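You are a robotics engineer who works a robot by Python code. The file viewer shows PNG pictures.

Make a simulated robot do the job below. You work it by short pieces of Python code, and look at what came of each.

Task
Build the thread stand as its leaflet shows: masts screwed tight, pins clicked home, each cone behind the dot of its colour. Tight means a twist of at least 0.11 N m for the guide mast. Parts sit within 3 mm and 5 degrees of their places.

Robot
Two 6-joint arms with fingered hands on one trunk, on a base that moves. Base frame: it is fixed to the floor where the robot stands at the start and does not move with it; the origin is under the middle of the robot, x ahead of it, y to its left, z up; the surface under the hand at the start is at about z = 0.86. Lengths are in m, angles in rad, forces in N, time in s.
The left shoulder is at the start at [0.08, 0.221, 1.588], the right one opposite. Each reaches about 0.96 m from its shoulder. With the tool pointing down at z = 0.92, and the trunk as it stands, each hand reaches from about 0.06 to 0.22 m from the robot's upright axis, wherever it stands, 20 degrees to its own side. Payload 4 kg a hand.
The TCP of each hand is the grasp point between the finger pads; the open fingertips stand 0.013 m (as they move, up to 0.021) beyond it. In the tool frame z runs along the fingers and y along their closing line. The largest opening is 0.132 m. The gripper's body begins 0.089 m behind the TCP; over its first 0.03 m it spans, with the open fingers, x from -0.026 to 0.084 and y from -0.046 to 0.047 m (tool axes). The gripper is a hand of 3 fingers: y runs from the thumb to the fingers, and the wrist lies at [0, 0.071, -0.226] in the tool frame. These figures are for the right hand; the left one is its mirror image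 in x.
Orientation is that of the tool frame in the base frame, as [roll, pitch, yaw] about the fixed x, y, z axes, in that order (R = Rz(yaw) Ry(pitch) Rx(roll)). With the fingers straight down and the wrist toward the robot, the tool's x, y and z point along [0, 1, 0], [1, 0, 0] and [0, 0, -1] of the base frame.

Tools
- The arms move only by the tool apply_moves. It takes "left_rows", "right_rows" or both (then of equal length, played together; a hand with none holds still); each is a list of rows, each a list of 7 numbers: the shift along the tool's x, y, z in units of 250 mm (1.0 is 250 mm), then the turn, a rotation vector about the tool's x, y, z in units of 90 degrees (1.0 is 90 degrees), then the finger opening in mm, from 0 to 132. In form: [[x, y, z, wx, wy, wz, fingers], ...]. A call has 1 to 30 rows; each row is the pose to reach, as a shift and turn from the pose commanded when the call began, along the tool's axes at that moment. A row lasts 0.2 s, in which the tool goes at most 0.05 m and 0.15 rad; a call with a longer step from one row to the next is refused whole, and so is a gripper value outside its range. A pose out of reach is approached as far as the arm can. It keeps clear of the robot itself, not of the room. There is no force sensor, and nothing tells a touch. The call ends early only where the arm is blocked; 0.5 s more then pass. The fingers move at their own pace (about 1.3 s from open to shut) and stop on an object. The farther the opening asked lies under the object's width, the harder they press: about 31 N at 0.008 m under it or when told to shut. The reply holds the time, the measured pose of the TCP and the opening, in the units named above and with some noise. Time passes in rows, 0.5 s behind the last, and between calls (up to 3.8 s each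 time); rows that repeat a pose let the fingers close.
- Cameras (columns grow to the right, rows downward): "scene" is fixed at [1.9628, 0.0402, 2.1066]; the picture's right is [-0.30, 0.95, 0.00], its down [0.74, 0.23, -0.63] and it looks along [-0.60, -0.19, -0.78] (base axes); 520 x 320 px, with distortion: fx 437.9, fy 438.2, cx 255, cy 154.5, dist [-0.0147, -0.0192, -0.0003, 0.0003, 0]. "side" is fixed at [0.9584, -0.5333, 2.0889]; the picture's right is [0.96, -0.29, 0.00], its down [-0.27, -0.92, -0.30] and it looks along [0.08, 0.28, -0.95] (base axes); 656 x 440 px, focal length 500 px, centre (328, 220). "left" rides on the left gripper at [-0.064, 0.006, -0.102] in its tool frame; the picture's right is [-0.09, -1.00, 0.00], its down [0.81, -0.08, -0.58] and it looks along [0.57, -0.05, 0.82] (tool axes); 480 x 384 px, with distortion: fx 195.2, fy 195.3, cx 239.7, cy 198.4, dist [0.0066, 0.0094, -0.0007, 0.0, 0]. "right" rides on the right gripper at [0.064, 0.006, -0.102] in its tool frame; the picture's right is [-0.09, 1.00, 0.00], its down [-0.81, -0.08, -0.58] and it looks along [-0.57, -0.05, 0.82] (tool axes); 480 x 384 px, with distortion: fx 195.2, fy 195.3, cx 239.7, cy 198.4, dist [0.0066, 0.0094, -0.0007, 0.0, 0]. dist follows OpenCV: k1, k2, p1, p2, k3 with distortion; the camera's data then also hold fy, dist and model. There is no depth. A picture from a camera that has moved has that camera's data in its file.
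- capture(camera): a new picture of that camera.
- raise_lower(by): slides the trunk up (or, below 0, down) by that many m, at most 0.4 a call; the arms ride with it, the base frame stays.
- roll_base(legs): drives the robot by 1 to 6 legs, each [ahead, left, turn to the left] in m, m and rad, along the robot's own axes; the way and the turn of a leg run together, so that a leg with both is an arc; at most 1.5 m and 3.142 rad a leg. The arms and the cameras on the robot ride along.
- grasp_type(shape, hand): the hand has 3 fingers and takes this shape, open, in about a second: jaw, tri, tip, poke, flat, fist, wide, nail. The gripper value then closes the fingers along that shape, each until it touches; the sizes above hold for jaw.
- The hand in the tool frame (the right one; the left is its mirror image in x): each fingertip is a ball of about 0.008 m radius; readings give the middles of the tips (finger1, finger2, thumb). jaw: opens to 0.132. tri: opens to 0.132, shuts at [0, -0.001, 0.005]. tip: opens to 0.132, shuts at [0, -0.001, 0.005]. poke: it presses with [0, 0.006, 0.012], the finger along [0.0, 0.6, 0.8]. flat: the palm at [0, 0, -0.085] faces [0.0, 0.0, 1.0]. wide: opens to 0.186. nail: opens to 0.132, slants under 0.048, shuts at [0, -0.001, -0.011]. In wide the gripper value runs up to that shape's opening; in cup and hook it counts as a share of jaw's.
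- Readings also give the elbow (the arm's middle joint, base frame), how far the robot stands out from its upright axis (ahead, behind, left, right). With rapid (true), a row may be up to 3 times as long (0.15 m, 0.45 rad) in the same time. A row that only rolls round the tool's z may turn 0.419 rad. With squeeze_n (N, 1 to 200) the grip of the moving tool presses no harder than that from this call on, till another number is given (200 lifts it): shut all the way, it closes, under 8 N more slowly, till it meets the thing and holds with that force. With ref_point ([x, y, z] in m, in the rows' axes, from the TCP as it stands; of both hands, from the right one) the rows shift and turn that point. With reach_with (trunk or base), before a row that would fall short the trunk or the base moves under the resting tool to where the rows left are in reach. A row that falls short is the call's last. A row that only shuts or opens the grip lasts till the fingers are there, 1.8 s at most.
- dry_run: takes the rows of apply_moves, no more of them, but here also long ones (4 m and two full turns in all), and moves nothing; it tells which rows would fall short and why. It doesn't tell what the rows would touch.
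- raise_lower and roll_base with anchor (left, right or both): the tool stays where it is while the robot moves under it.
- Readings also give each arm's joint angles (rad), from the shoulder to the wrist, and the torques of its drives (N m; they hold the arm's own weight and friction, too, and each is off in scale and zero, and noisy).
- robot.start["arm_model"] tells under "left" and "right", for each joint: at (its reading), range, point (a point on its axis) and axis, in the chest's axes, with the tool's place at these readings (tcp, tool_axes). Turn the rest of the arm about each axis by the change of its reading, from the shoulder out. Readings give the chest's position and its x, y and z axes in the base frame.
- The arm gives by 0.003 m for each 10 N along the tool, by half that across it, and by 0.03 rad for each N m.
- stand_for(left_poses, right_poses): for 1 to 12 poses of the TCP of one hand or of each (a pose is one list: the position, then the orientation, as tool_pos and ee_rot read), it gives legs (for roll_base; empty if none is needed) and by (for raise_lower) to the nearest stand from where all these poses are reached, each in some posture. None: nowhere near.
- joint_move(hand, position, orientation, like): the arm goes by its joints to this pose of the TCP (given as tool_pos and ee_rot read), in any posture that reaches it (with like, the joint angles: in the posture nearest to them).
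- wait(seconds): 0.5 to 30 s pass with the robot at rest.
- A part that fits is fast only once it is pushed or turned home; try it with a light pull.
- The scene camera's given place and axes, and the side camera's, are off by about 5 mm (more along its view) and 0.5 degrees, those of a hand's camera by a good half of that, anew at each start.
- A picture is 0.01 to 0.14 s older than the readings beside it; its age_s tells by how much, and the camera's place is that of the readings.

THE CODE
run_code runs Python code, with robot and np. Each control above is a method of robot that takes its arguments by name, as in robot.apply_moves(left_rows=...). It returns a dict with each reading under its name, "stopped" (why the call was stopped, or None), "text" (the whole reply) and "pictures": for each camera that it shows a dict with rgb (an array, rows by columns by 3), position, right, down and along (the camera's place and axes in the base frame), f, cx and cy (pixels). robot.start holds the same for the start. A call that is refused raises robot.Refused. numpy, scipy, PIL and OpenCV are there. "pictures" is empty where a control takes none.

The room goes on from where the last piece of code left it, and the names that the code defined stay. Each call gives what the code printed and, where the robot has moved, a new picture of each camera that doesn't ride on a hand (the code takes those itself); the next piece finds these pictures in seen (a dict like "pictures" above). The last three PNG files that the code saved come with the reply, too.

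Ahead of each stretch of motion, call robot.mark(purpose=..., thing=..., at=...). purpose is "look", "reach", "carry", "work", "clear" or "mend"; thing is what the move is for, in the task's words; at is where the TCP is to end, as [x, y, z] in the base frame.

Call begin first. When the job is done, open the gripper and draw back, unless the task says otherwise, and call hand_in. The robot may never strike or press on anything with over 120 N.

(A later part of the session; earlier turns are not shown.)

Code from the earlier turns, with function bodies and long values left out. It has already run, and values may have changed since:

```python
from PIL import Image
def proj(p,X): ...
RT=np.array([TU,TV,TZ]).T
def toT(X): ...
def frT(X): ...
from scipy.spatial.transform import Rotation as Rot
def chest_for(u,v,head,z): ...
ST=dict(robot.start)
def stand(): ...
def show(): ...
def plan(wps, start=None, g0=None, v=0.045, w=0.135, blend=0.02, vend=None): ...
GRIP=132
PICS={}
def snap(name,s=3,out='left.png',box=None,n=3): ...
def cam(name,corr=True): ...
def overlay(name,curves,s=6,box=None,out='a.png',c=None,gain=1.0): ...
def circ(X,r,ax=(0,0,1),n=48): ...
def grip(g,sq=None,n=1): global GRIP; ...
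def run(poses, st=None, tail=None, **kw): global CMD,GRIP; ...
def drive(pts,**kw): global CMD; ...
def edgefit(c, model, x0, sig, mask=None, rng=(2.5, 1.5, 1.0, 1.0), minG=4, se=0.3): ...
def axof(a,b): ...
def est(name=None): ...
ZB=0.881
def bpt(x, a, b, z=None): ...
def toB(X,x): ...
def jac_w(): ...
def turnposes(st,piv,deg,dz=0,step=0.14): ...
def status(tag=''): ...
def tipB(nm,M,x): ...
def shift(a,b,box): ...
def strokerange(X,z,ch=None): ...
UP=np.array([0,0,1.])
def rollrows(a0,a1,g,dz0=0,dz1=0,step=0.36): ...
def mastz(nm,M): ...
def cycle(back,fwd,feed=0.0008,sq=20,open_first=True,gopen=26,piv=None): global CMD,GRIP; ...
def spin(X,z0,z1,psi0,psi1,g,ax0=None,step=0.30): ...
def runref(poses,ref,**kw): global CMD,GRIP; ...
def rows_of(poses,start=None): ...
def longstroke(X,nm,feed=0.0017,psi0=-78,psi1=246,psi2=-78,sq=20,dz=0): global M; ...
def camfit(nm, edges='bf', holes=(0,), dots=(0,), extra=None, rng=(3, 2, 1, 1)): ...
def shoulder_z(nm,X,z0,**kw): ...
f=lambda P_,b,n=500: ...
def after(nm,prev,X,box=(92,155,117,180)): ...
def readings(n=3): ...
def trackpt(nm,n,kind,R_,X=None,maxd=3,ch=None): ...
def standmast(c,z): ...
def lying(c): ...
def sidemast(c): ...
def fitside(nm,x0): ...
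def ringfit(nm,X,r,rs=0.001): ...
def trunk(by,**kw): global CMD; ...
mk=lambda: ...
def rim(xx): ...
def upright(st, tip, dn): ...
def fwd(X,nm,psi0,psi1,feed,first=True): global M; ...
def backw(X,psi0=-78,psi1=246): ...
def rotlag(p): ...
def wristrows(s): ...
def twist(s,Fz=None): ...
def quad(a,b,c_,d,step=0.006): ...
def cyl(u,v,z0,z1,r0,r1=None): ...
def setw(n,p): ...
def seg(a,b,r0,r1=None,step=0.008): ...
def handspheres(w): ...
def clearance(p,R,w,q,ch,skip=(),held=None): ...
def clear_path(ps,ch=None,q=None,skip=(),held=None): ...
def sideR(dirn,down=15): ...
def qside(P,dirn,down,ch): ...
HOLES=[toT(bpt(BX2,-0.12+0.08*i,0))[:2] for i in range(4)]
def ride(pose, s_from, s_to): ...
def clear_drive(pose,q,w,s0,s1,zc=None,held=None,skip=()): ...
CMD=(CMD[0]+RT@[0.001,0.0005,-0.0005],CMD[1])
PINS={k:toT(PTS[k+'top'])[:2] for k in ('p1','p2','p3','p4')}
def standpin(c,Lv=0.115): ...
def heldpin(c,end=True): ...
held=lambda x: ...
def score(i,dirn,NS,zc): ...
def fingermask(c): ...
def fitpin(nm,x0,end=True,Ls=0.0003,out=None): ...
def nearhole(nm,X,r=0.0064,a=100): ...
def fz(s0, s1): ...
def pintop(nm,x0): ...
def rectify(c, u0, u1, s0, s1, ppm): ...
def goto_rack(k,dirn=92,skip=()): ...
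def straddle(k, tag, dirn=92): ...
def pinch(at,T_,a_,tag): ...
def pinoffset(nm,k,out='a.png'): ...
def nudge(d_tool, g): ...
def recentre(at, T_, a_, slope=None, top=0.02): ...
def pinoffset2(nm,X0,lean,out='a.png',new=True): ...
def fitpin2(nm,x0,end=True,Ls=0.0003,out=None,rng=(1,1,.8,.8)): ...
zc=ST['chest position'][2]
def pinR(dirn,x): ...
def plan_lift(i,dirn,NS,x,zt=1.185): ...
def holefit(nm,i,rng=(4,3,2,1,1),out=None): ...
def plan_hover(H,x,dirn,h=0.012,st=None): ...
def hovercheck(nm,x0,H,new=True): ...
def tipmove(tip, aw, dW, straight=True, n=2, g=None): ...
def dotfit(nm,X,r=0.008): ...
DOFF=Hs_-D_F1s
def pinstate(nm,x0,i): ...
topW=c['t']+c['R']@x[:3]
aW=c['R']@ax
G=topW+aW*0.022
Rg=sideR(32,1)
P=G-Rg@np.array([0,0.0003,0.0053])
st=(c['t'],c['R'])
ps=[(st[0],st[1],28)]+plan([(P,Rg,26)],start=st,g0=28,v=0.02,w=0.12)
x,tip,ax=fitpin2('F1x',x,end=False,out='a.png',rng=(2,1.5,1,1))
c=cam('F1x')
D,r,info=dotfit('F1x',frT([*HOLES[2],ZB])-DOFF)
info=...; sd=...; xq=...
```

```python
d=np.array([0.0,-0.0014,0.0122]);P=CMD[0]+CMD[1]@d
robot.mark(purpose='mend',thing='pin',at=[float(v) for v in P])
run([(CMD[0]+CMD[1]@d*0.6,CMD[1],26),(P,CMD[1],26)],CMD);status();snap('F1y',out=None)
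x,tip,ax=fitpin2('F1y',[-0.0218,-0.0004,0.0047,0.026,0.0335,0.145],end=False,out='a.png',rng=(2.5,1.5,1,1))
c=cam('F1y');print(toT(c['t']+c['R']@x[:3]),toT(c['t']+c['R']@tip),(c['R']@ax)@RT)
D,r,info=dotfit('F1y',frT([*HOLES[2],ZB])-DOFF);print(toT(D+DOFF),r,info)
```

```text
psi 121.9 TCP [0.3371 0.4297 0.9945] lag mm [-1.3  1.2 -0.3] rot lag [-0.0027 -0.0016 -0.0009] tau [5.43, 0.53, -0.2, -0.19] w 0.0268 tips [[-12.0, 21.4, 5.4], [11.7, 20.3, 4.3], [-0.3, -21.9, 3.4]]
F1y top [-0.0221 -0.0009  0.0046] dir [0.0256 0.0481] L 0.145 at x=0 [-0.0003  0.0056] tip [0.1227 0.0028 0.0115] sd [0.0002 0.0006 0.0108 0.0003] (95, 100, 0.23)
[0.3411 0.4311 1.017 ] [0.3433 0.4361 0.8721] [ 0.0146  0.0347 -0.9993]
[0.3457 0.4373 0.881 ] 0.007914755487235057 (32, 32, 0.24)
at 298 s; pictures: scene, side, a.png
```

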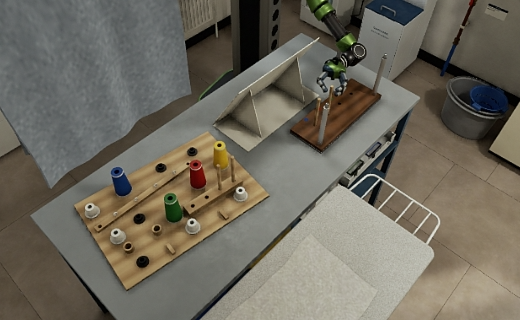

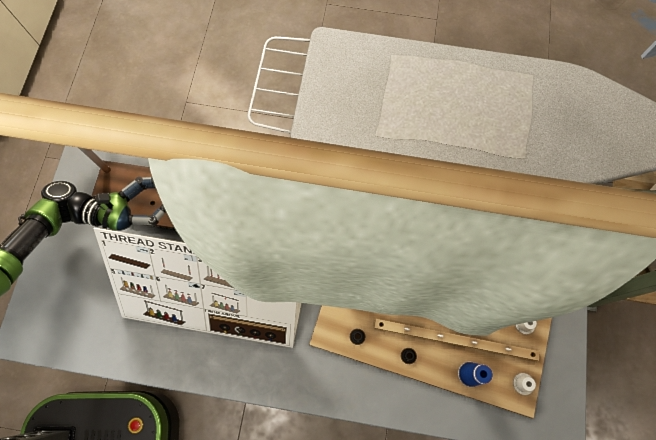

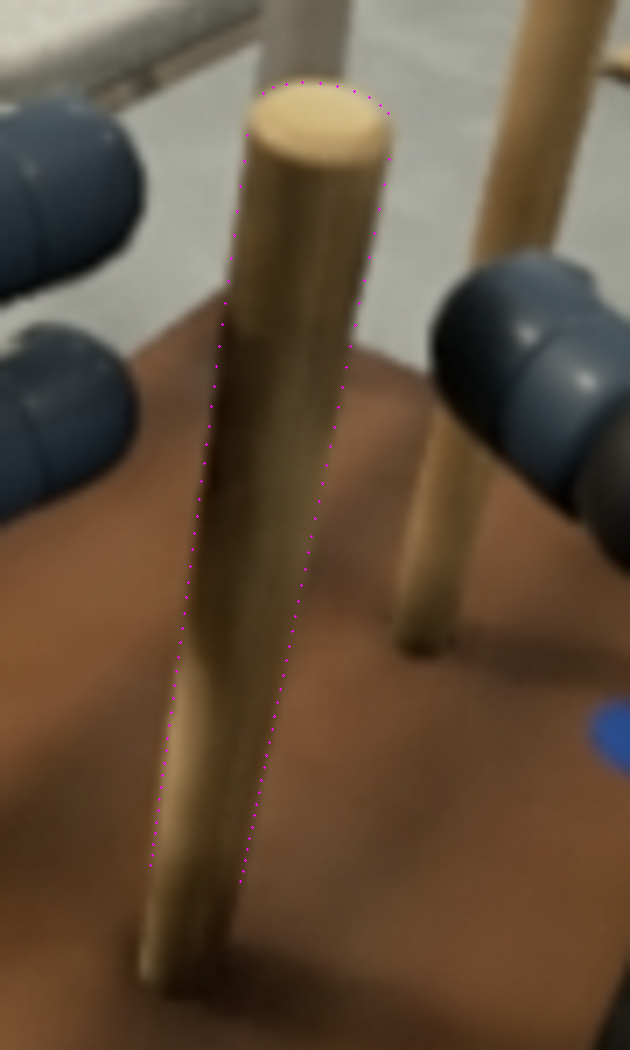

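```python
FREE=dict(ST)
grip(4.5);status()
x,dt=pinstate('F1z',[-0.0221,-0.0005,0.0035,0.025,0.055,0.145],2)
```

```text
psi 122.0 TCP [0.3375 0.4293 0.9944] lag mm [-0.9  0.9 -0.4] rot lag [-0.0014 -0.0006  0.0001] tau [4.85, 0.51, -0.33, -0.16] w 0.0125 tips [[-11.9, 10.9, 4.1], [12.1, 10.8, 4.2], [0.3, -11.5, 2.2]]
F1z top [-0.0231 -0.0007  0.0049] dir [0.0267 0.0587] L 0.145 at x=0 [-0.0001  0.0063] tip [0.1216 0.0031 0.0134] sd [0.0003 0.0007 0.0113 0.0003] (77, 100, 0.22)
   top(T) [0.3422 0.4309 1.0172] top-hole [-0.0036 -0.0063  0.1362] axis [ 0.0217  0.0421 -0.9989] Fz 0.3
at 300 s; pictures: scene, side, a.png
```

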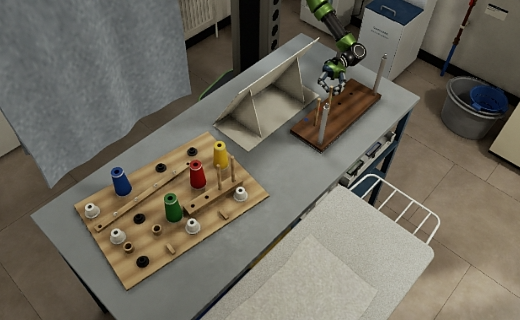

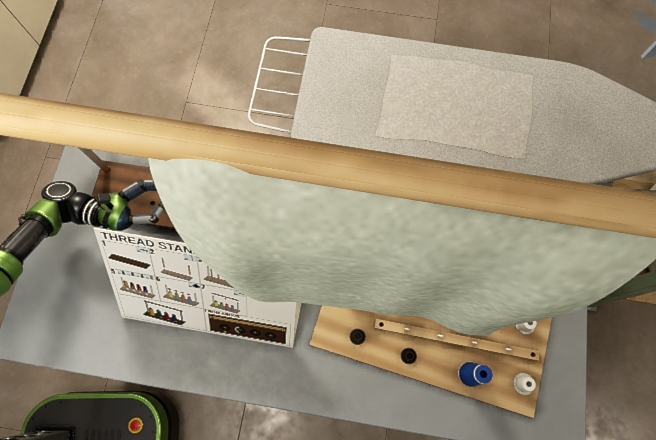

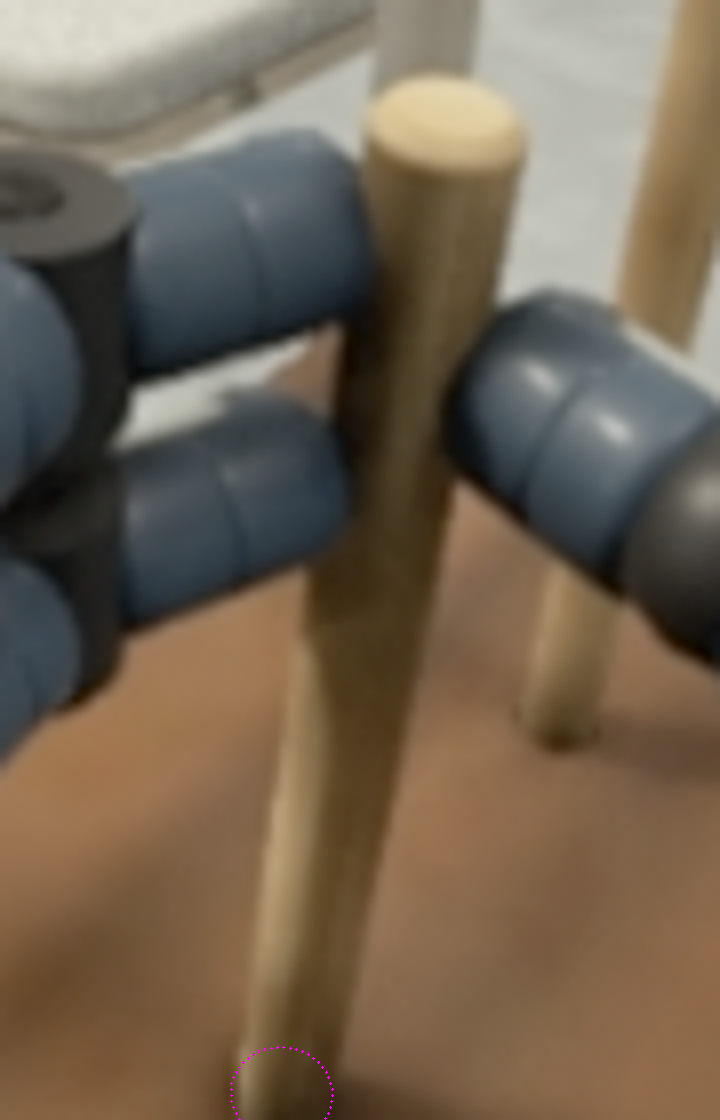

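```python
c=cam('F1z');Hn=c['t']+c['R']@x[:3]-dt
rv=np.cross(dt/np.linalg.norm(dt),UP);Rr=Rot.from_rotvec(rv).as_matrix();print(rv@RT)
off=CMD[0]-c['t']
P1=Hn+Rr@(c['t']-Hn)+off;R1=Rr@CMD[1]
Rh=Rot.from_rotvec(rv/2).as_matrix()
ps=[(Hn+Rh@(c['t']-Hn)+off,Rh@CMD[1],GRIP),(P1,R1,GRIP),(P1-0.003*UP,R1,GRIP),(P1-0.006*UP,R1,GRIP)]
robot.mark(purpose='work',thing='pin',at=[float(v) for v in ps[-1][0]])
PN=P1.copy();run(ps,CMD);status()
x,dt=pinstate('F2a',x,2)
```

```text
[-0.0465  0.0262  0.    ]
 psi 122.1 TCP [0.34   0.4342 0.9945] lag mm [-1.3  0.4  5.3] rot lag [ 0.0128 -0.0038  0.0012] tau [1.2, -1.32, 1.03, 0.78] w 0.0126 tips [[-11.9, 10.9, 4.1], [12.1, 10.8, 4.2], [0.3, -11.5, 2.2]]
F2a top [-0.0234 -0.0007  0.006 ] dir [0.0219 0.0454] L 0.145 at x=0 [-0.0002  0.007 ] tip [0.1214 0.0025 0.0126] sd [0.0002 0.0007 0.0114 0.0003] (80, 100, 0.27)
   top(T) [0.3467 0.4373 1.0175] top-hole [ 0.001  -0.      0.1365] axis [-0.0097 -0.0003 -1.    ] Fz 10.0
at 301 s; pictures: scene, side, a.png
```

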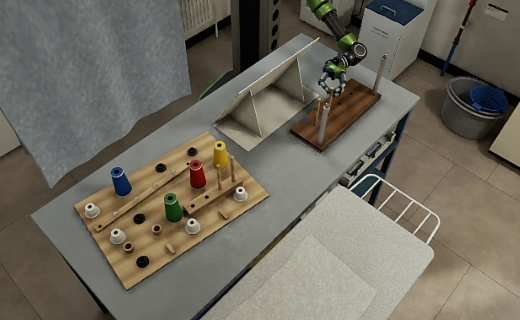

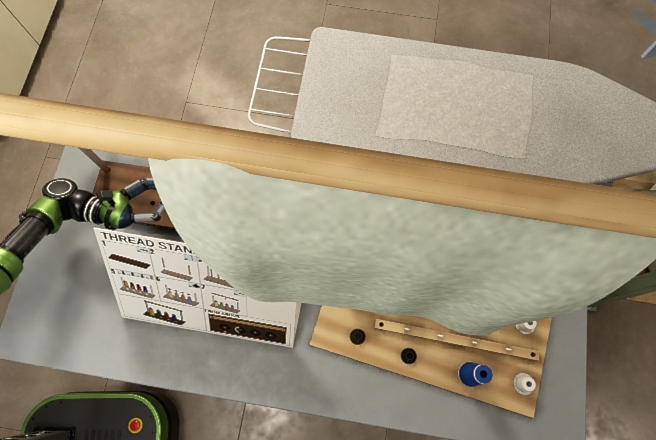

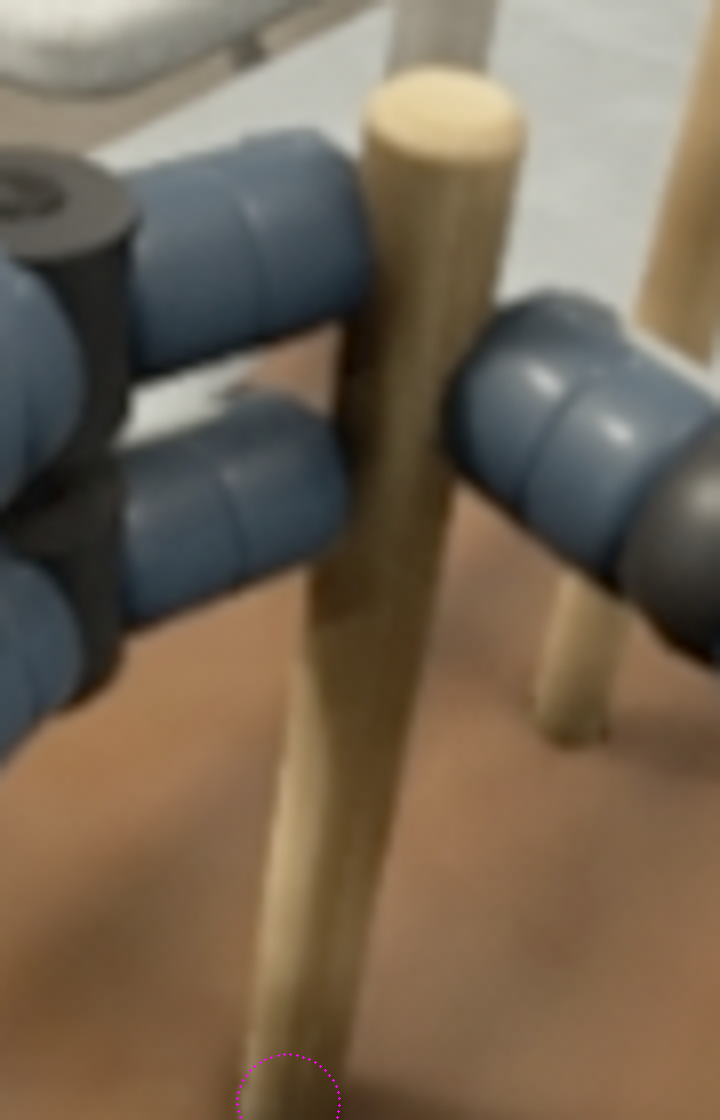

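```python
fw=CMD[1][:,2]*np.array([1,1,0])
run([(CMD[0]-0.003*UP+0.0004*fw,CMD[1],GRIP),(CMD[0]-0.006*UP+0.0008*fw,CMD[1],GRIP)],CMD);status()
x,dt=pinstate('F2b',x,2)
```

```text
psi 122.2 TCP [0.3413 0.4347 0.9926] lag mm [-0.7  0.5  9.4] rot lag [ 0.0195 -0.0083  0.0031] tau [-2.29, -3.14, 2.38, 1.78] w 0.0125 tips [[-11.9, 10.9, 4.1], [12.1, 10.8, 4.2], [0.3, -11.5, 2.2]]
F2b top [-0.0242 -0.0005  0.0068] dir [0.0119 0.0218] L 0.145 at x=0 [-0.0003  0.0074] tip [0.1207 0.0012 0.01  ] sd [0.0002 0.0007 0.0116 0.0003] (76, 100, 0.2)
   top(T) [0.3482 0.4389 1.0164] top-hole [0.0026 0.0021 0.1354] axis [-0.0198 -0.0155 -0.9997] Fz 20.3
at 302 s; pictures: scene, side, a.png
```

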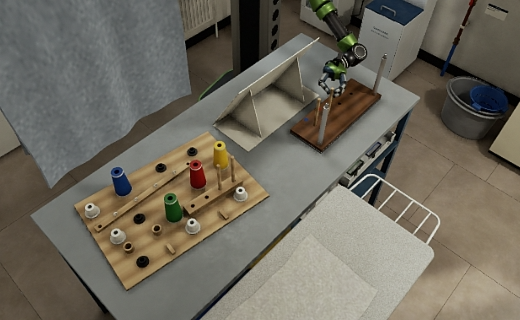

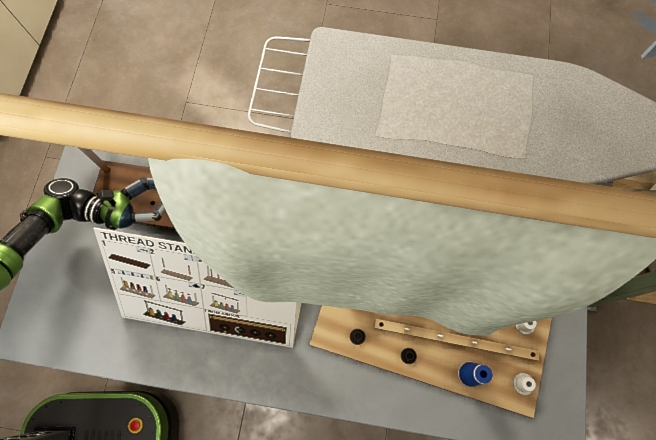

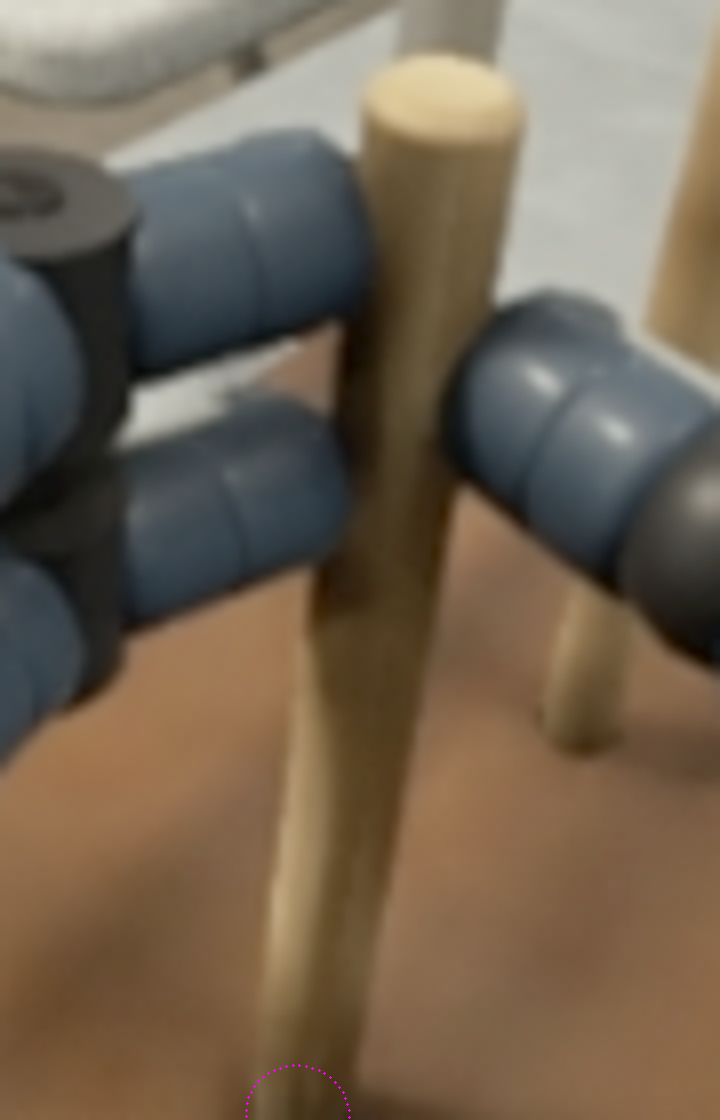

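```python
P0=CMD[0].copy();bk=-RT@np.array([0.0014,0.0012,0])
run([(P0+0.006*UP+bk*.5,CMD[1],GRIP),(P0+0.011*UP+bk,CMD[1],GRIP),(P0+0.0135*UP+bk,CMD[1],GRIP)],CMD);status()
x,dt=pinstate('F2c',x,2)
```

```text
psi 122.0 TCP [0.341  0.4326 0.9945] lag mm [ 0.4 -0.3 -2.2] rot lag [0.0038 0.0042 0.0001] tau [6.87, 1.44, -0.88, -0.6] w 0.0121 tips [[-11.9, 10.9, 4.1], [12.1, 10.8, 4.2], [0.3, -11.5, 2.2]]
F2c top [-0.0229 -0.0008  0.0072] dir [0.0298 0.04  ] L 0.145 at x=0 [-0.0001  0.0081] tip [0.1219 0.0036 0.013 ] sd [0.0003 0.0007 0.0117 0.0003] (76, 100, 0.23)
   top(T) [0.3483 0.4369 1.0168] top-hole [0.0023 0.0002 0.1358] axis [-0.0261 -0.0057 -0.9996] Fz -4.6
at 303 s; pictures: scene, side, a.png
```

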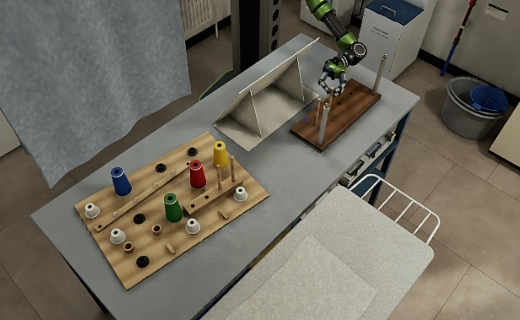

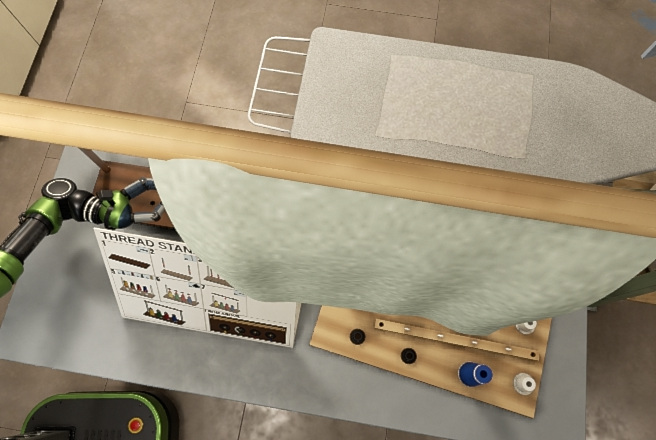

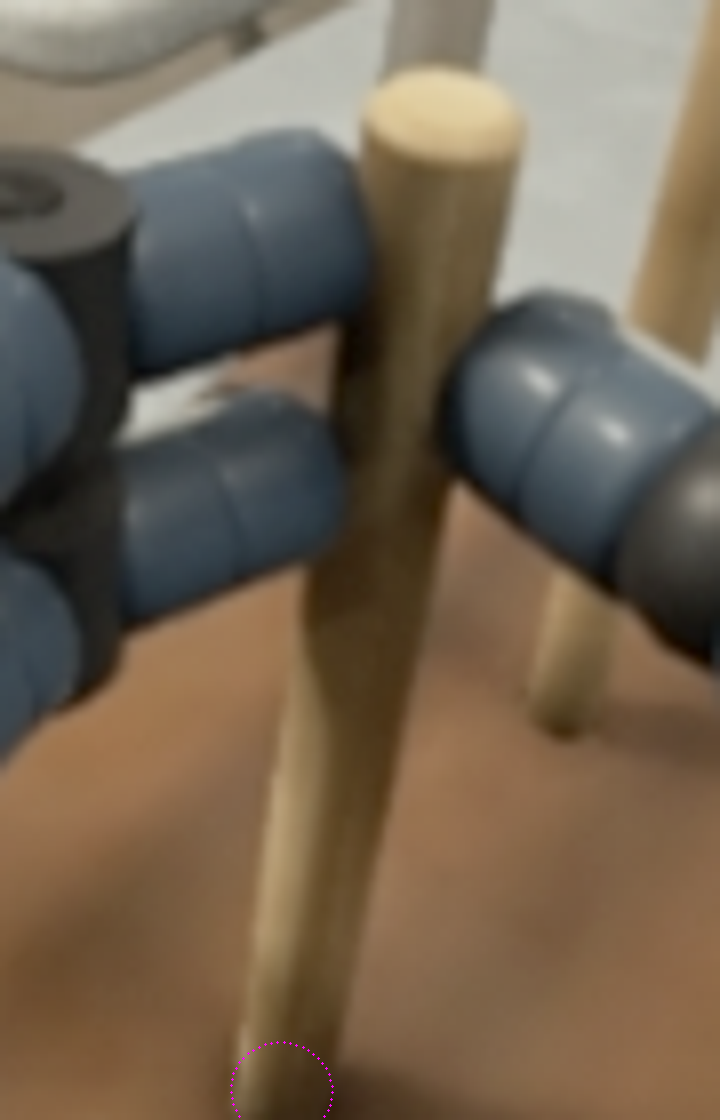

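```python
ims=[]
for nm,i in (('F1r',2),('F1r',1),('E5',2),('E5',3)):
    c=cam(nm);H=holefit(nm,i);uv=proj(c,H);u0,v0=int(uv[0])-10,int(uv[1])-10
    d=c['position']-H;print(nm,i,'view off vertical',np.degrees(np.arctan2(np.linalg.norm(d[:2]),d[2])),'dist',np.linalg.norm(d))
    im=overlay(nm,[],20,(u0,v0,u0+20,v0+20),None,gain=1.8)
    im2=overlay(nm,[circ(H,0.0064),circ(H-0.010*UP,0.0064),circ(H-0.020*UP,0.0064)],20,(u0,v0,u0+20,v0+20),None,gain=1.8)
    ims.append(np.vstack([im,im2]))
Image.fromarray(np.hstack(ims)).save('a.png')
print(list(PICS.keys()))
```

```text
hole 3 [0.3447 0.4367 0.881 ] vs [0.3461 0.4363] (28, 28, 0.11)
F1r 2 view off vertical 13.466657824011312 dist 0.4066795164909733
hole 2 [0.2643 0.4358 0.881 ] vs [0.2661 0.435 ] (28, 28, 0.31)
F1r 1 view off vertical 5.930236312575667 dist 0.3976260316444227
hole 3 [0.3457 0.4366 0.881 ] vs [0.3461 0.4363] (28, 28, 0.08)
E5 2 view off vertical 6.974675042441746 dist 0.3473920919880101
hole 4 [0.4257 0.4375 0.881 ] vs [0.4261 0.4376] (28, 28, 0.08)
E5 3 view off vertical 13.888833504910345 dist 0.35520643364700255
['A2', 'A3', 'A4', 'A5', 'A1', 'A6', 'A7', 'B1', 'B2', 'B3', 'B4', 'B5', 'B6', 'B7', 'B8', 'B9', 'B10', 'B11', 'B12', 'B13', 'B14', 'B15', 'B16', 'B17', 'C1', 'C2', 'C3', 'C4', 'C5', 'C6', 'C7', 'C8', 'C9', 'C10', 'C11', 'C12', 'D1', 'D2', 'D3', 'D4', 'D5', 'D6', 'D7', 'D8', 'D9', 'D10', 'D11', 'D12', 'D13', 'D14', 'E1', 'E2', 'E3', 'E4', 'E5', 'E6', 'E7', 'E8', 'E9', 'E10', 'E11', 'E12', 'E13', 'F1a', 'F1b', 'F1c', 'F1d', 'F1e', 'F1f', 'F1g', 'F1h', 'F1i', 'F1j', 'F1k', 'F1l', 'F1m', 'F1n', 'F1o', 'F1p', 'F1q', 'F1r', 'F1s', 'F1t', 'F1u', 'F1v', 'F1w', 'F1x', 'F1y', 'F1z', 'F2a', 'F2b', 'F2c']
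at 303 s; pictures: a.png
```

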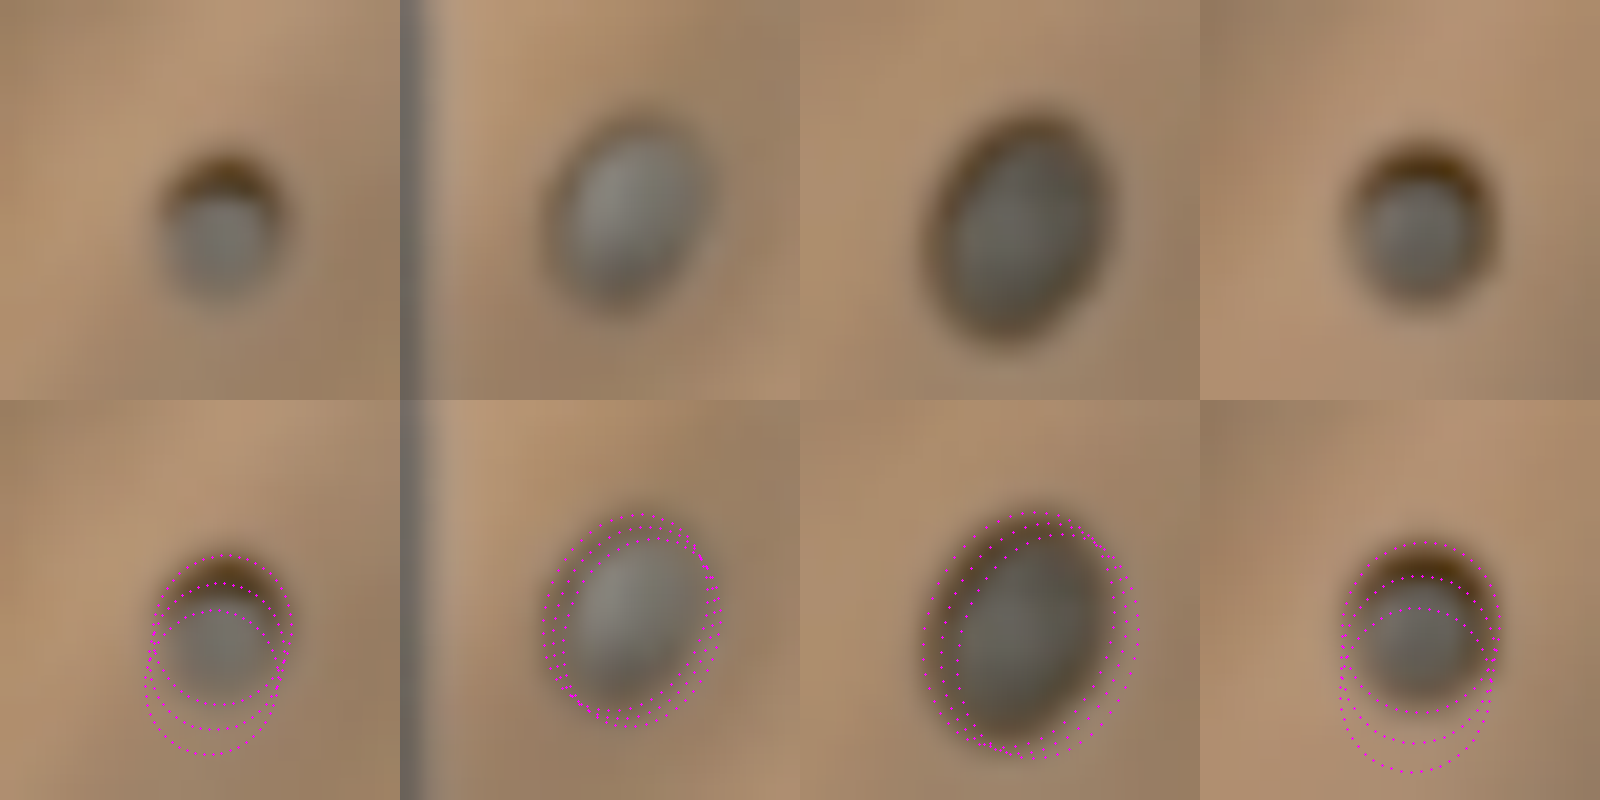

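```python
P=CMD[0]-0.002*UP+RT@np.array([-0.0012,0.0003,0])
robot.mark(purpose='clear',thing='pin',at=[float(v) for v in P])
run([(P,CMD[1],GRIP)],CMD,tail=26);status()
x,dt=pinstate('F2d',x,2)
setw('q3',cyl(*HOLES[2],ZB,1.017,0.006))
```

```text
psi 122.1 TCP [0.338  0.4338 0.9957] lag mm [-1.4  0.6  1. ] rot lag [0.006  0.0006 0.0012] tau [5.45, 0.58, -0.22, -0.22] w 0.0269 tips [[-11.6, 20.7, 5.0], [11.8, 20.0, 4.7], [0.1, -22.2, 4.1]]
F2d top [-0.0224 -0.0004  0.008 ] dir [0.0182 0.0458] L 0.145 at x=0 [-0.     0.009] tip [0.1225 0.0022 0.0146] sd [0.0002 0.0006 0.0113 0.0003] (98, 100, 0.24)
   top(T) [0.3459 0.4387 1.017 ] top-hole [0.0006 0.001  0.136 ] axis [-0.0117 -0.0105 -0.9999] Fz -0.2
at 304 s; pictures: scene, side, a.png
```

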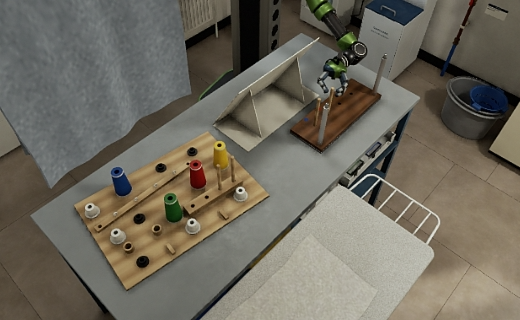

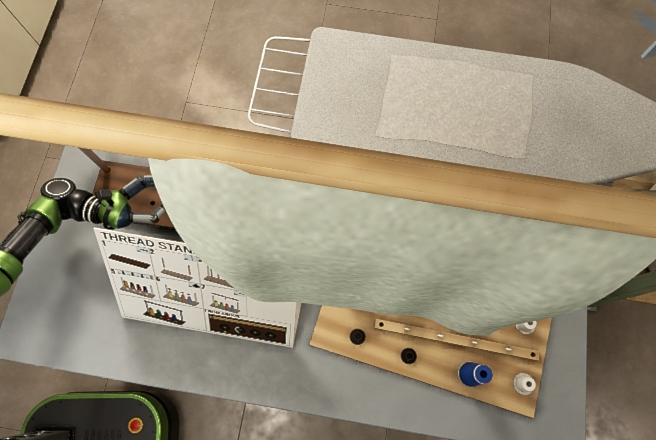

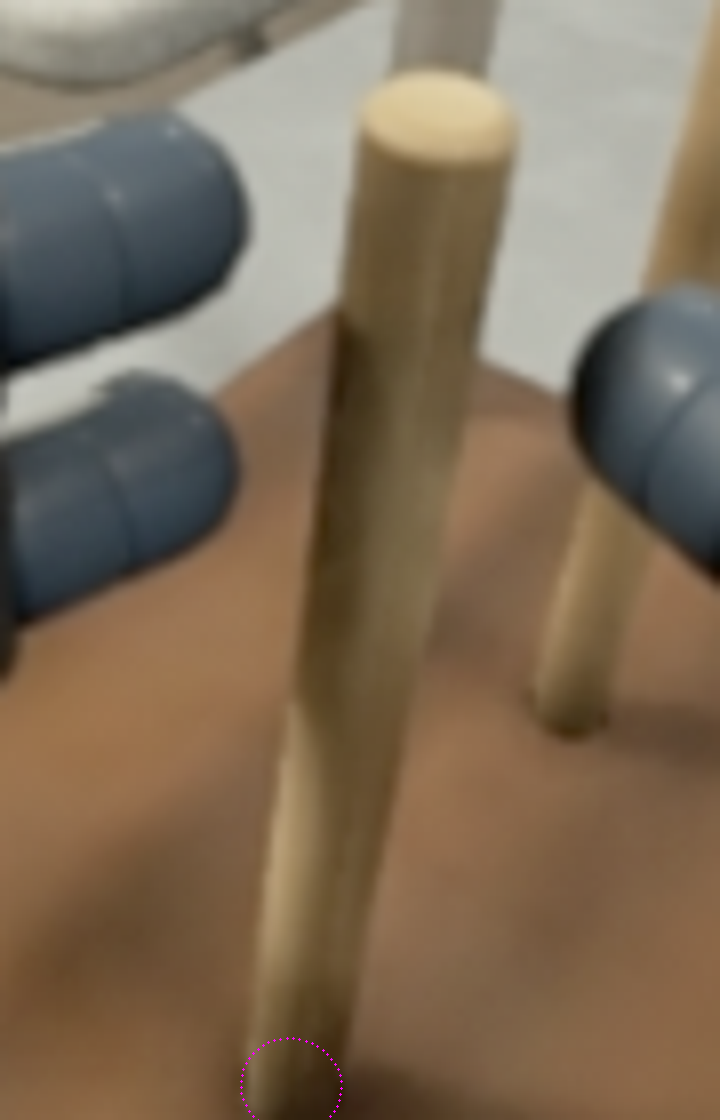

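```python
GS=np.array([0,0.0003,0.0053])
def rackscore(k,dirn,dn,NS,skip=()):
    ch=chest_for(*NS,zc);R=sideR(dirn,dn);P=toT(frT([*PINS[k],0.996])-R@GS);q=qside(P,dirn,dn,ch)
    if q is None: return None
    ps=[(frT(P)+UP*z,R,26) for z in np.arange(0,0.2,0.03)]
    return clear_path(ps,ch,q,skip=(k,)+tuple(skip))[0]
for k,skip in (('p2',()),('p1',('p2',))):
    for dirn in (65,75,85,95,105,115,125):
        for dn in (0,4,8):
            s=rackscore(k,dirn,dn,(PINS[k][0]-0.15+(dirn-92)*0.004,-0.335,10),skip)
            if s and s['clear'][0]>0.002: print(k,dirn,dn,s)
def holescore(i,dirn,dn,NS,extra=()):
    ch=chest_for(*NS,zc);R=sideR(dirn,dn);P=toT(frT([*HOLES[i],0.985])-R@GS);q=qside(P,dirn,dn,ch)
    if q is None: return None
    ps=[(frT(P)+UP*z,R,26) for z in np.arange(0,0.22,0.03)]
    return clear_path(ps,ch,q)[0]
for i in (1,0):
    for dirn in (35,45,55,65,75,85):
        for u in (-0.05,0.03,0.1):
            s=holescore(i,dirn,5,(u,-0.325,10))
            if s and s['clear'][0]>0.015 and s['margin']>0.2: print('hole',i+1,dirn,u,s)
```

```text
p2 75 4 {'n': 7, 'err': 0.0, 'margin': 0.57, 'q4': 1.39, 'clear': (0.0054, 'p1'), 'at': 0}
p2 75 8 {'n': 7, 'err': 0.0, 'margin': 0.53, 'q4': 1.45, 'clear': (0.005, 'p1'), 'at': 0}
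p2 85 4 {'n': 7, 'err': 0.0, 'margin': 0.52, 'q4': 1.44, 'clear': (0.0085, 'red'), 'at': 0}
p2 85 8 {'n': 7, 'err': 0.0, 'margin': 0.49, 'q4': 1.5, 'clear': (0.0107, 'p1'), 'at': 0}
p2 95 4 {'n': 7, 'err': 0.0, 'margin': 0.5, 'q4': 1.46, 'clear': (0.0057, 'red'), 'at': 0}
p2 95 8 {'n': 7, 'err': 0.0, 'margin': 0.46, 'q4': 1.53, 'clear': (0.0131, 'red'), 'at': 0}
p2 105 4 {'n': 7, 'err': 0.0, 'margin': 0.49, 'q4': 1.47, 'clear': (0.005, 'red'), 'at': 0}
p2 105 8 {'n': 7, 'err': 0.0, 'margin': 0.45, 'q4': 1.54, 'clear': (0.0125, 'red'), 'at': 0}
p2 115 4 {'n': 7, 'err': 0.0, 'margin': 0.01, 'q4': 1.47, 'clear': (0.0023, 'red'), 'at': 0}
p2 115 8 {'n': 7, 'err': 0.0, 'margin': 0.2, 'q4': 1.53, 'clear': (0.008, 'red'), 'at': 0}
p2 125 4 {'n': 7, 'err': 0.0, 'margin': -3.06, 'q4': 1.45, 'clear': (0.0022, 'red'), 'at': 0}
p2 125 8 {'n': 7, 'err': 0.0, 'margin': -3.18, 'q4': 1.51, 'clear': (0.0067, 'red'), 'at': 0}
p1 85 8 {'n': 7, 'err': 0.0, 'margin': 0.5, 'q4': 1.48, 'clear': (0.0061, 'leaflet:arm'), 'at': 0}
p1 95 4 {'n': 7, 'err': 0.0, 'margin': 0.51, 'q4': 1.45, 'clear': (0.0022, 'yel'), 'at': 0}
p1 95 8 {'n': 7, 'err': 0.0, 'margin': 0.47, 'q4': 1.51, 'clear': (0.0069, 'yel'), 'at': 0}
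p1 105 4 {'n': 7, 'err': 0.0, 'margin': 0.5, 'q4': 1.46, 'clear': (0.0022, 'yel'), 'at': 0}
p1 105 8 {'n': 7, 'err': 0.0, 'margin': 0.46, 'q4': 1.52, 'clear': (0.0067, 'yel'), 'at': 0}
p1 115 4 {'n': 7, 'err': 0.0, 'margin': 0.03, 'q4': 1.45, 'clear': (0.0032, 'red'), 'at': 0}
p1 115 8 {'n': 7, 'err': 0.0, 'margin': 0.23, 'q4': 1.52, 'clear': (0.0084, 'yel'), 'at': 0}
p1 125 8 {'n': 7, 'err': 0.0, 'margin': -3.19, 'q4': 1.5, 'clear': (0.0078, 'red'), 'at': 0}
hole 2 35 -0.05 {'n': 8, 'err': 0.0, 'margin': 0.43, 'q4': 0.74, 'clear': (0.0569, 'q3'), 'at': 0}
hole 2 35 0.03 {'n': 8, 'err': 0.0, 'margin': 0.26, 'q4': 0.75, 'clear': (0.0569, 'q3'), 'at': 0}
hole 2 45 -0.05 {'n': 8, 'err': 0.0, 'margin': 0.62, 'q4': 0.95, 'clear': (0.0485, 'leaflet'), 'at': 4}
hole 2 45 0.03 {'n': 8, 'err': 0.0, 'margin': 0.43, 'q4': 0.97, 'clear': (0.0485, 'leaflet'), 'at': 4}
hole 2 45 0.1 {'n': 8, 'err': 0.0, 'margin': 0.26, 'q4': 0.93, 'clear': (0.0485, 'leaflet'), 'at': 4}
hole 2 55 -0.05 {'n': 8, 'err': 0.0, 'margin': 0.69, 'q4': 1.08, 'clear': (0.0282, 'leaflet'), 'at': 4}
hole 2 55 0.03 {'n': 8, 'err': 0.0, 'margin': 0.48, 'q4': 1.11, 'clear': (0.0282, 'leaflet'), 'at': 4}
hole 2 55 0.1 {'n': 8, 'err': 0.0, 'margin': 0.3, 'q4': 1.09, 'clear': (0.0282, 'leaflet'), 'at': 4}
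hole 1 35 -0.05 {'n': 8, 'err': 0.0, 'margin': 0.26, 'q4': 0.75, 'clear': (0.0391, 'mast1'), 'at': 0}
hole 1 45 -0.05 {'n': 8, 'err': 0.0, 'margin': 0.43, 'q4': 0.97, 'clear': (0.0444, 'mast1'), 'at': 0}
hole 1 45 0.03 {'n': 8, 'err': 0.0, 'margin': 0.24, 'q4': 0.92, 'clear': (0.0444, 'mast1'), 'at': 0}
hole 1 55 -0.05 {'n': 8, 'err': 0.0, 'margin': 0.48, 'q4': 1.12, 'clear': (0.0498, 'mast1'), 'at': 0}
hole 1 55 0.03 {'n': 8, 'err': 0.0, 'margin': 0.27, 'q4': 1.09, 'clear': (0.0498, 'mast1'), 'at': 0}
hole 1 65 -0.05 {'n': 8, 'err': 0.0, 'margin': 0.56, 'q4': 1.22, 'clear': (0.0559, 'mast1'), 'at': 0}
hole 1 65 0.03 {'n': 8, 'err': 0.0, 'margin': 0.34, 'q4': 1.22, 'clear': (0.0559, 'mast1'), 'at': 0}
hole 1 75 -0.05 {'n': 8, 'err': 0.0, 'margin': 0.58, 'q4': 1.28, 'clear': (0.06, 'mast1'), 'at': 0}
hole 1 75 0.03 {'n': 8, 'err': 0.0, 'margin': 0.43, 'q4': 1.3, 'clear': (0.06, 'mast1'), 'at': 0}
hole 1 75 0.1 {'n': 8, 'err': 0.0, 'margin': 0.22, 'q4': 1.27, 'clear': (0.06, 'mast1'), 'at': 0}
hole 1 85 -0.05 {'n': 8, 'err': 0.0, 'margin': 0.56, 'q4': 1.3, 'clear': (0.0397, 'leaflet'), 'at': 4}
hole 1 85 0.03 {'n': 8, 'err': 0.0, 'margin': 0.52, 'q4': 1.35, 'clear': (0.0397, 'leaflet'), 'at': 4}
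hole 1 85 0.1 {'n': 8, 'err': 0.0, 'margin': 0.32, 'q4': 1.34, 'clear': (0.0397, 'leaflet'), 'at': 4}
at 304 s; pictures: none, as the robot has not moved
```

```python
def goto_rack2(k,dirn,NS,skip=(),dn=12,zt=1.18):
    s0=stand();hov=ride((frT([*PINS[k],zt]),sideR(dirn,dn)),NS,s0)
    bk=-CMD[1][:,2]*np.array([1,1,0])
    w1=(CMD[0]+0.045*UP+0.004*bk,CMD[1],26);w2=(CMD[0]+0.15*UP+0.004*bk,CMD[1],26)
    ps=plan([w1,w2,(*hov,26)],start=CMD,g0=26,blend=0.025)
    info,q=clear_path(ps[2:],skip=skip);cd=clear_drive(hov,q,26,s0,NS);print(info,cd,toT(hov[0]))
    return ps
NS=(PINS['p2'][0]-0.165,-0.335,10)
ps=goto_rack2('p2',88,NS)
print(np.array([toT(p[0]) for p in ps]))
```

```text
{'n': 10, 'err': 0.0, 'margin': 0.37, 'q4': 1.24, 'clear': (0.0265, 'leaflet'), 'at': 2} (0.0451, 'leaflet', np.float64(0.42)) [0.1942 0.3995 1.18  ]
[[0.3376 0.4322 1.0183]
 [0.336  0.4311 1.0613]
 [0.336  0.4311 1.1043]
 [0.331  0.43   1.1445]
 [0.3127 0.4259 1.1505]
 [0.2943 0.4218 1.1551]
 [0.2759 0.4177 1.1597]
 [0.2576 0.4137 1.1642]
 [0.2392 0.4096 1.1688]
 [0.2209 0.4055 1.1734]
 [0.2025 0.4014 1.1779]
 [0.1942 0.3995 1.18  ]]
at 304 s; pictures: none, as the robot has not moved
```

```python
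robot.mark(purpose='clear',thing='pin',at=[float(v) for v in ps[-1][0]])
run(ps,CMD)
robot.mark(purpose='reach',thing='pin',at=[float(v) for v in frT([*PINS['p2'],0.996])])
drive([NS]);show();snap('G1a',s=2,out='left.png')
def pinfar(nm,k,out='a.png'):
    c=cam(nm);X0=frT([*PINS[k],1.0163])
    x,sd,info=edgefit(c,standpin(c,0.11),[*X0,0,0,0.006],[.004,.004,.0002,.04,.04,.00005],fingermask(c),rng=(4,3,2,1.5,1,1))
    print('pin',toT(x[:3]),'lean',axof(x[3],x[4])@RT,sd[:2],info);uv=proj(c,X0)
    overlay(nm,[a for a,_ in standpin(c,0.11)(x)],10,(int(uv[0])-30,int(uv[1])-35,int(uv[0])+30,int(uv[1])+35),out);return x
xf=pinfar('G1a','p2')
```

```text
t 312.1 TCP(T) [0.8813 0.3954 1.1807] psi 177.8 z(T) [ 0.0387  0.9779 -0.2053] grip 0.0262 stand [ 0.717 -0.331  9.659] chest z 1.5295
  q [1.251, -0.244, 0.0, 2.133, 0.946, -0.759, 0.813] tau [1.69, 6.11, -0.42, 7.36, 0.04, 1.03, -0.18]
pin [0.8825 0.3985 1.0163] lean [-0.0006  0.0037  1.    ] [0.0002 0.0002] (64, 70, 0.31)
at 312 s; pictures: scene, side, left.png, a.png
```

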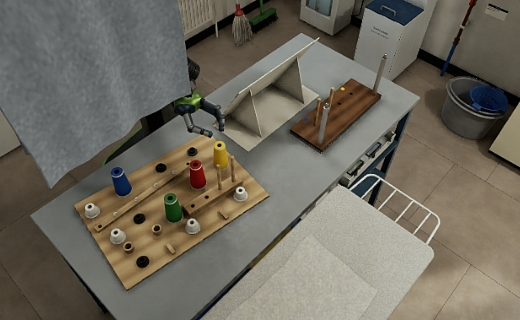

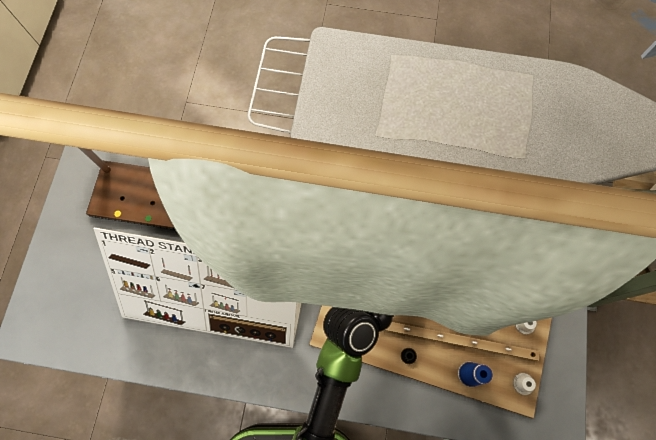

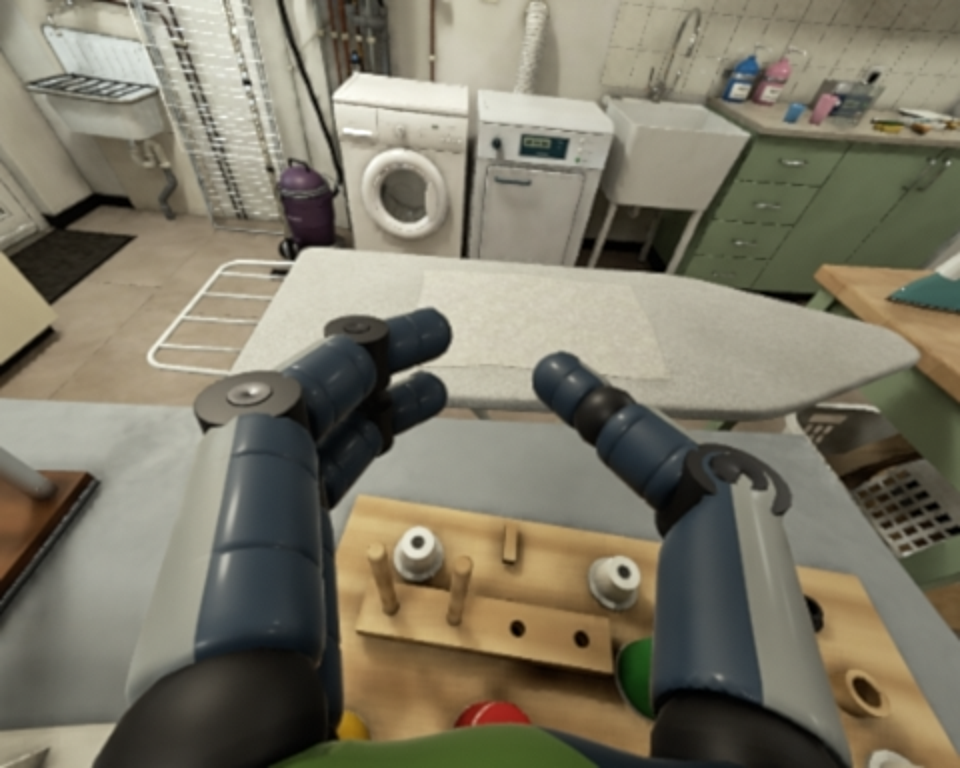

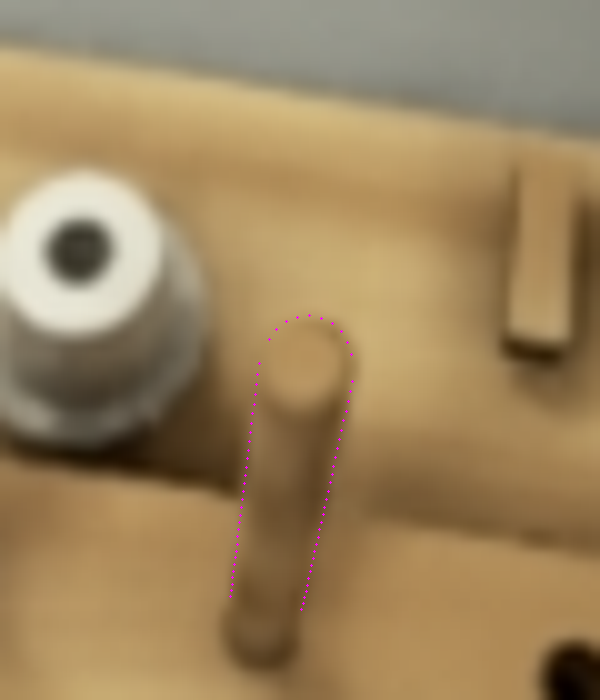

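```python
def straddle2(nm0,xf,k,dirn,dn,nm):
    st=est(nm0);Rg=sideR(dirn,dn);G=xf[:3]-axof(xf[3],xf[4])*0.0205;P=G-Rg@GS
    ps=plan([(P+0.05*UP,Rg,26),(P,Rg,26)],start=st,v=0.04);info=clear_path(ps,skip=(k,))[0];print(info)
    assert info['clear'][0]>0.004 and info['margin']>0.1
    robot.mark(purpose='reach',thing='pin',at=[float(v) for v in P])
    run(ps,st);status();return near(nm,xf)
def near(nm,xf,out='a.png'):
    snap(nm,out=None);c=cam(nm);T=(xf[:3]-c['t'])@c['R'];a=-axof(xf[3],xf[4])@c['R']
    x,tip,ax=fitpin2(nm,[*T,a[1]/a[0],a[2]/a[0],0.145],end=False,rng=(2.5,1.5,1,1))
    x,tip,ax=fitpin2(nm,x,end=False,rng=(1,1,.8),out=out);print('  top(T)',toT(c['t']+c['R']@x[:3]),'prior at x=0',(T-a*T[0]/a[0])[1:]);return x
x=straddle2('G1a',xf,'p2',88,5.5,'G1b')
```

```text
{'n': 6, 'err': 0.0, 'margin': 0.49, 'q4': 1.47, 'clear': (0.0096, 'red'), 'at': 5}
 psi 177.8 TCP [0.8835 0.3923 0.997 ] lag mm [ 0.9 -0.9  0.7] rot lag [ 0.0024  0.004  -0.0033] tau [7.34, 0.18, -0.09, -0.18] w 0.0262 tips [[-11.6, 20.7, 5.0], [12.1, 21.1, 5.5], [0.1, -22.2, 4.1]]
G1b top [-0.0204  0.0014  0.0056] dir [-0.0031  0.109 ] L 0.145 at x=0 [0.0014 0.0078] tip [0.1237 0.001  0.0213] sd [0.0002 0.0006 0.0114 0.0003] (95, 100, 0.19)
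G1b top [-0.0203  0.0014  0.0057] dir [-0.0031  0.1093] L 0.145 at x=0 [0.0014 0.0079] tip [0.1238 0.001  0.0215] sd [0.0002 0.0006 0.0114 0.0003] (94, 100, 0.17)
  top(T) [0.8821 0.3997 1.0169] prior at x=0 [0.001  0.0064]
at 315 s; pictures: scene, side, a.png
```

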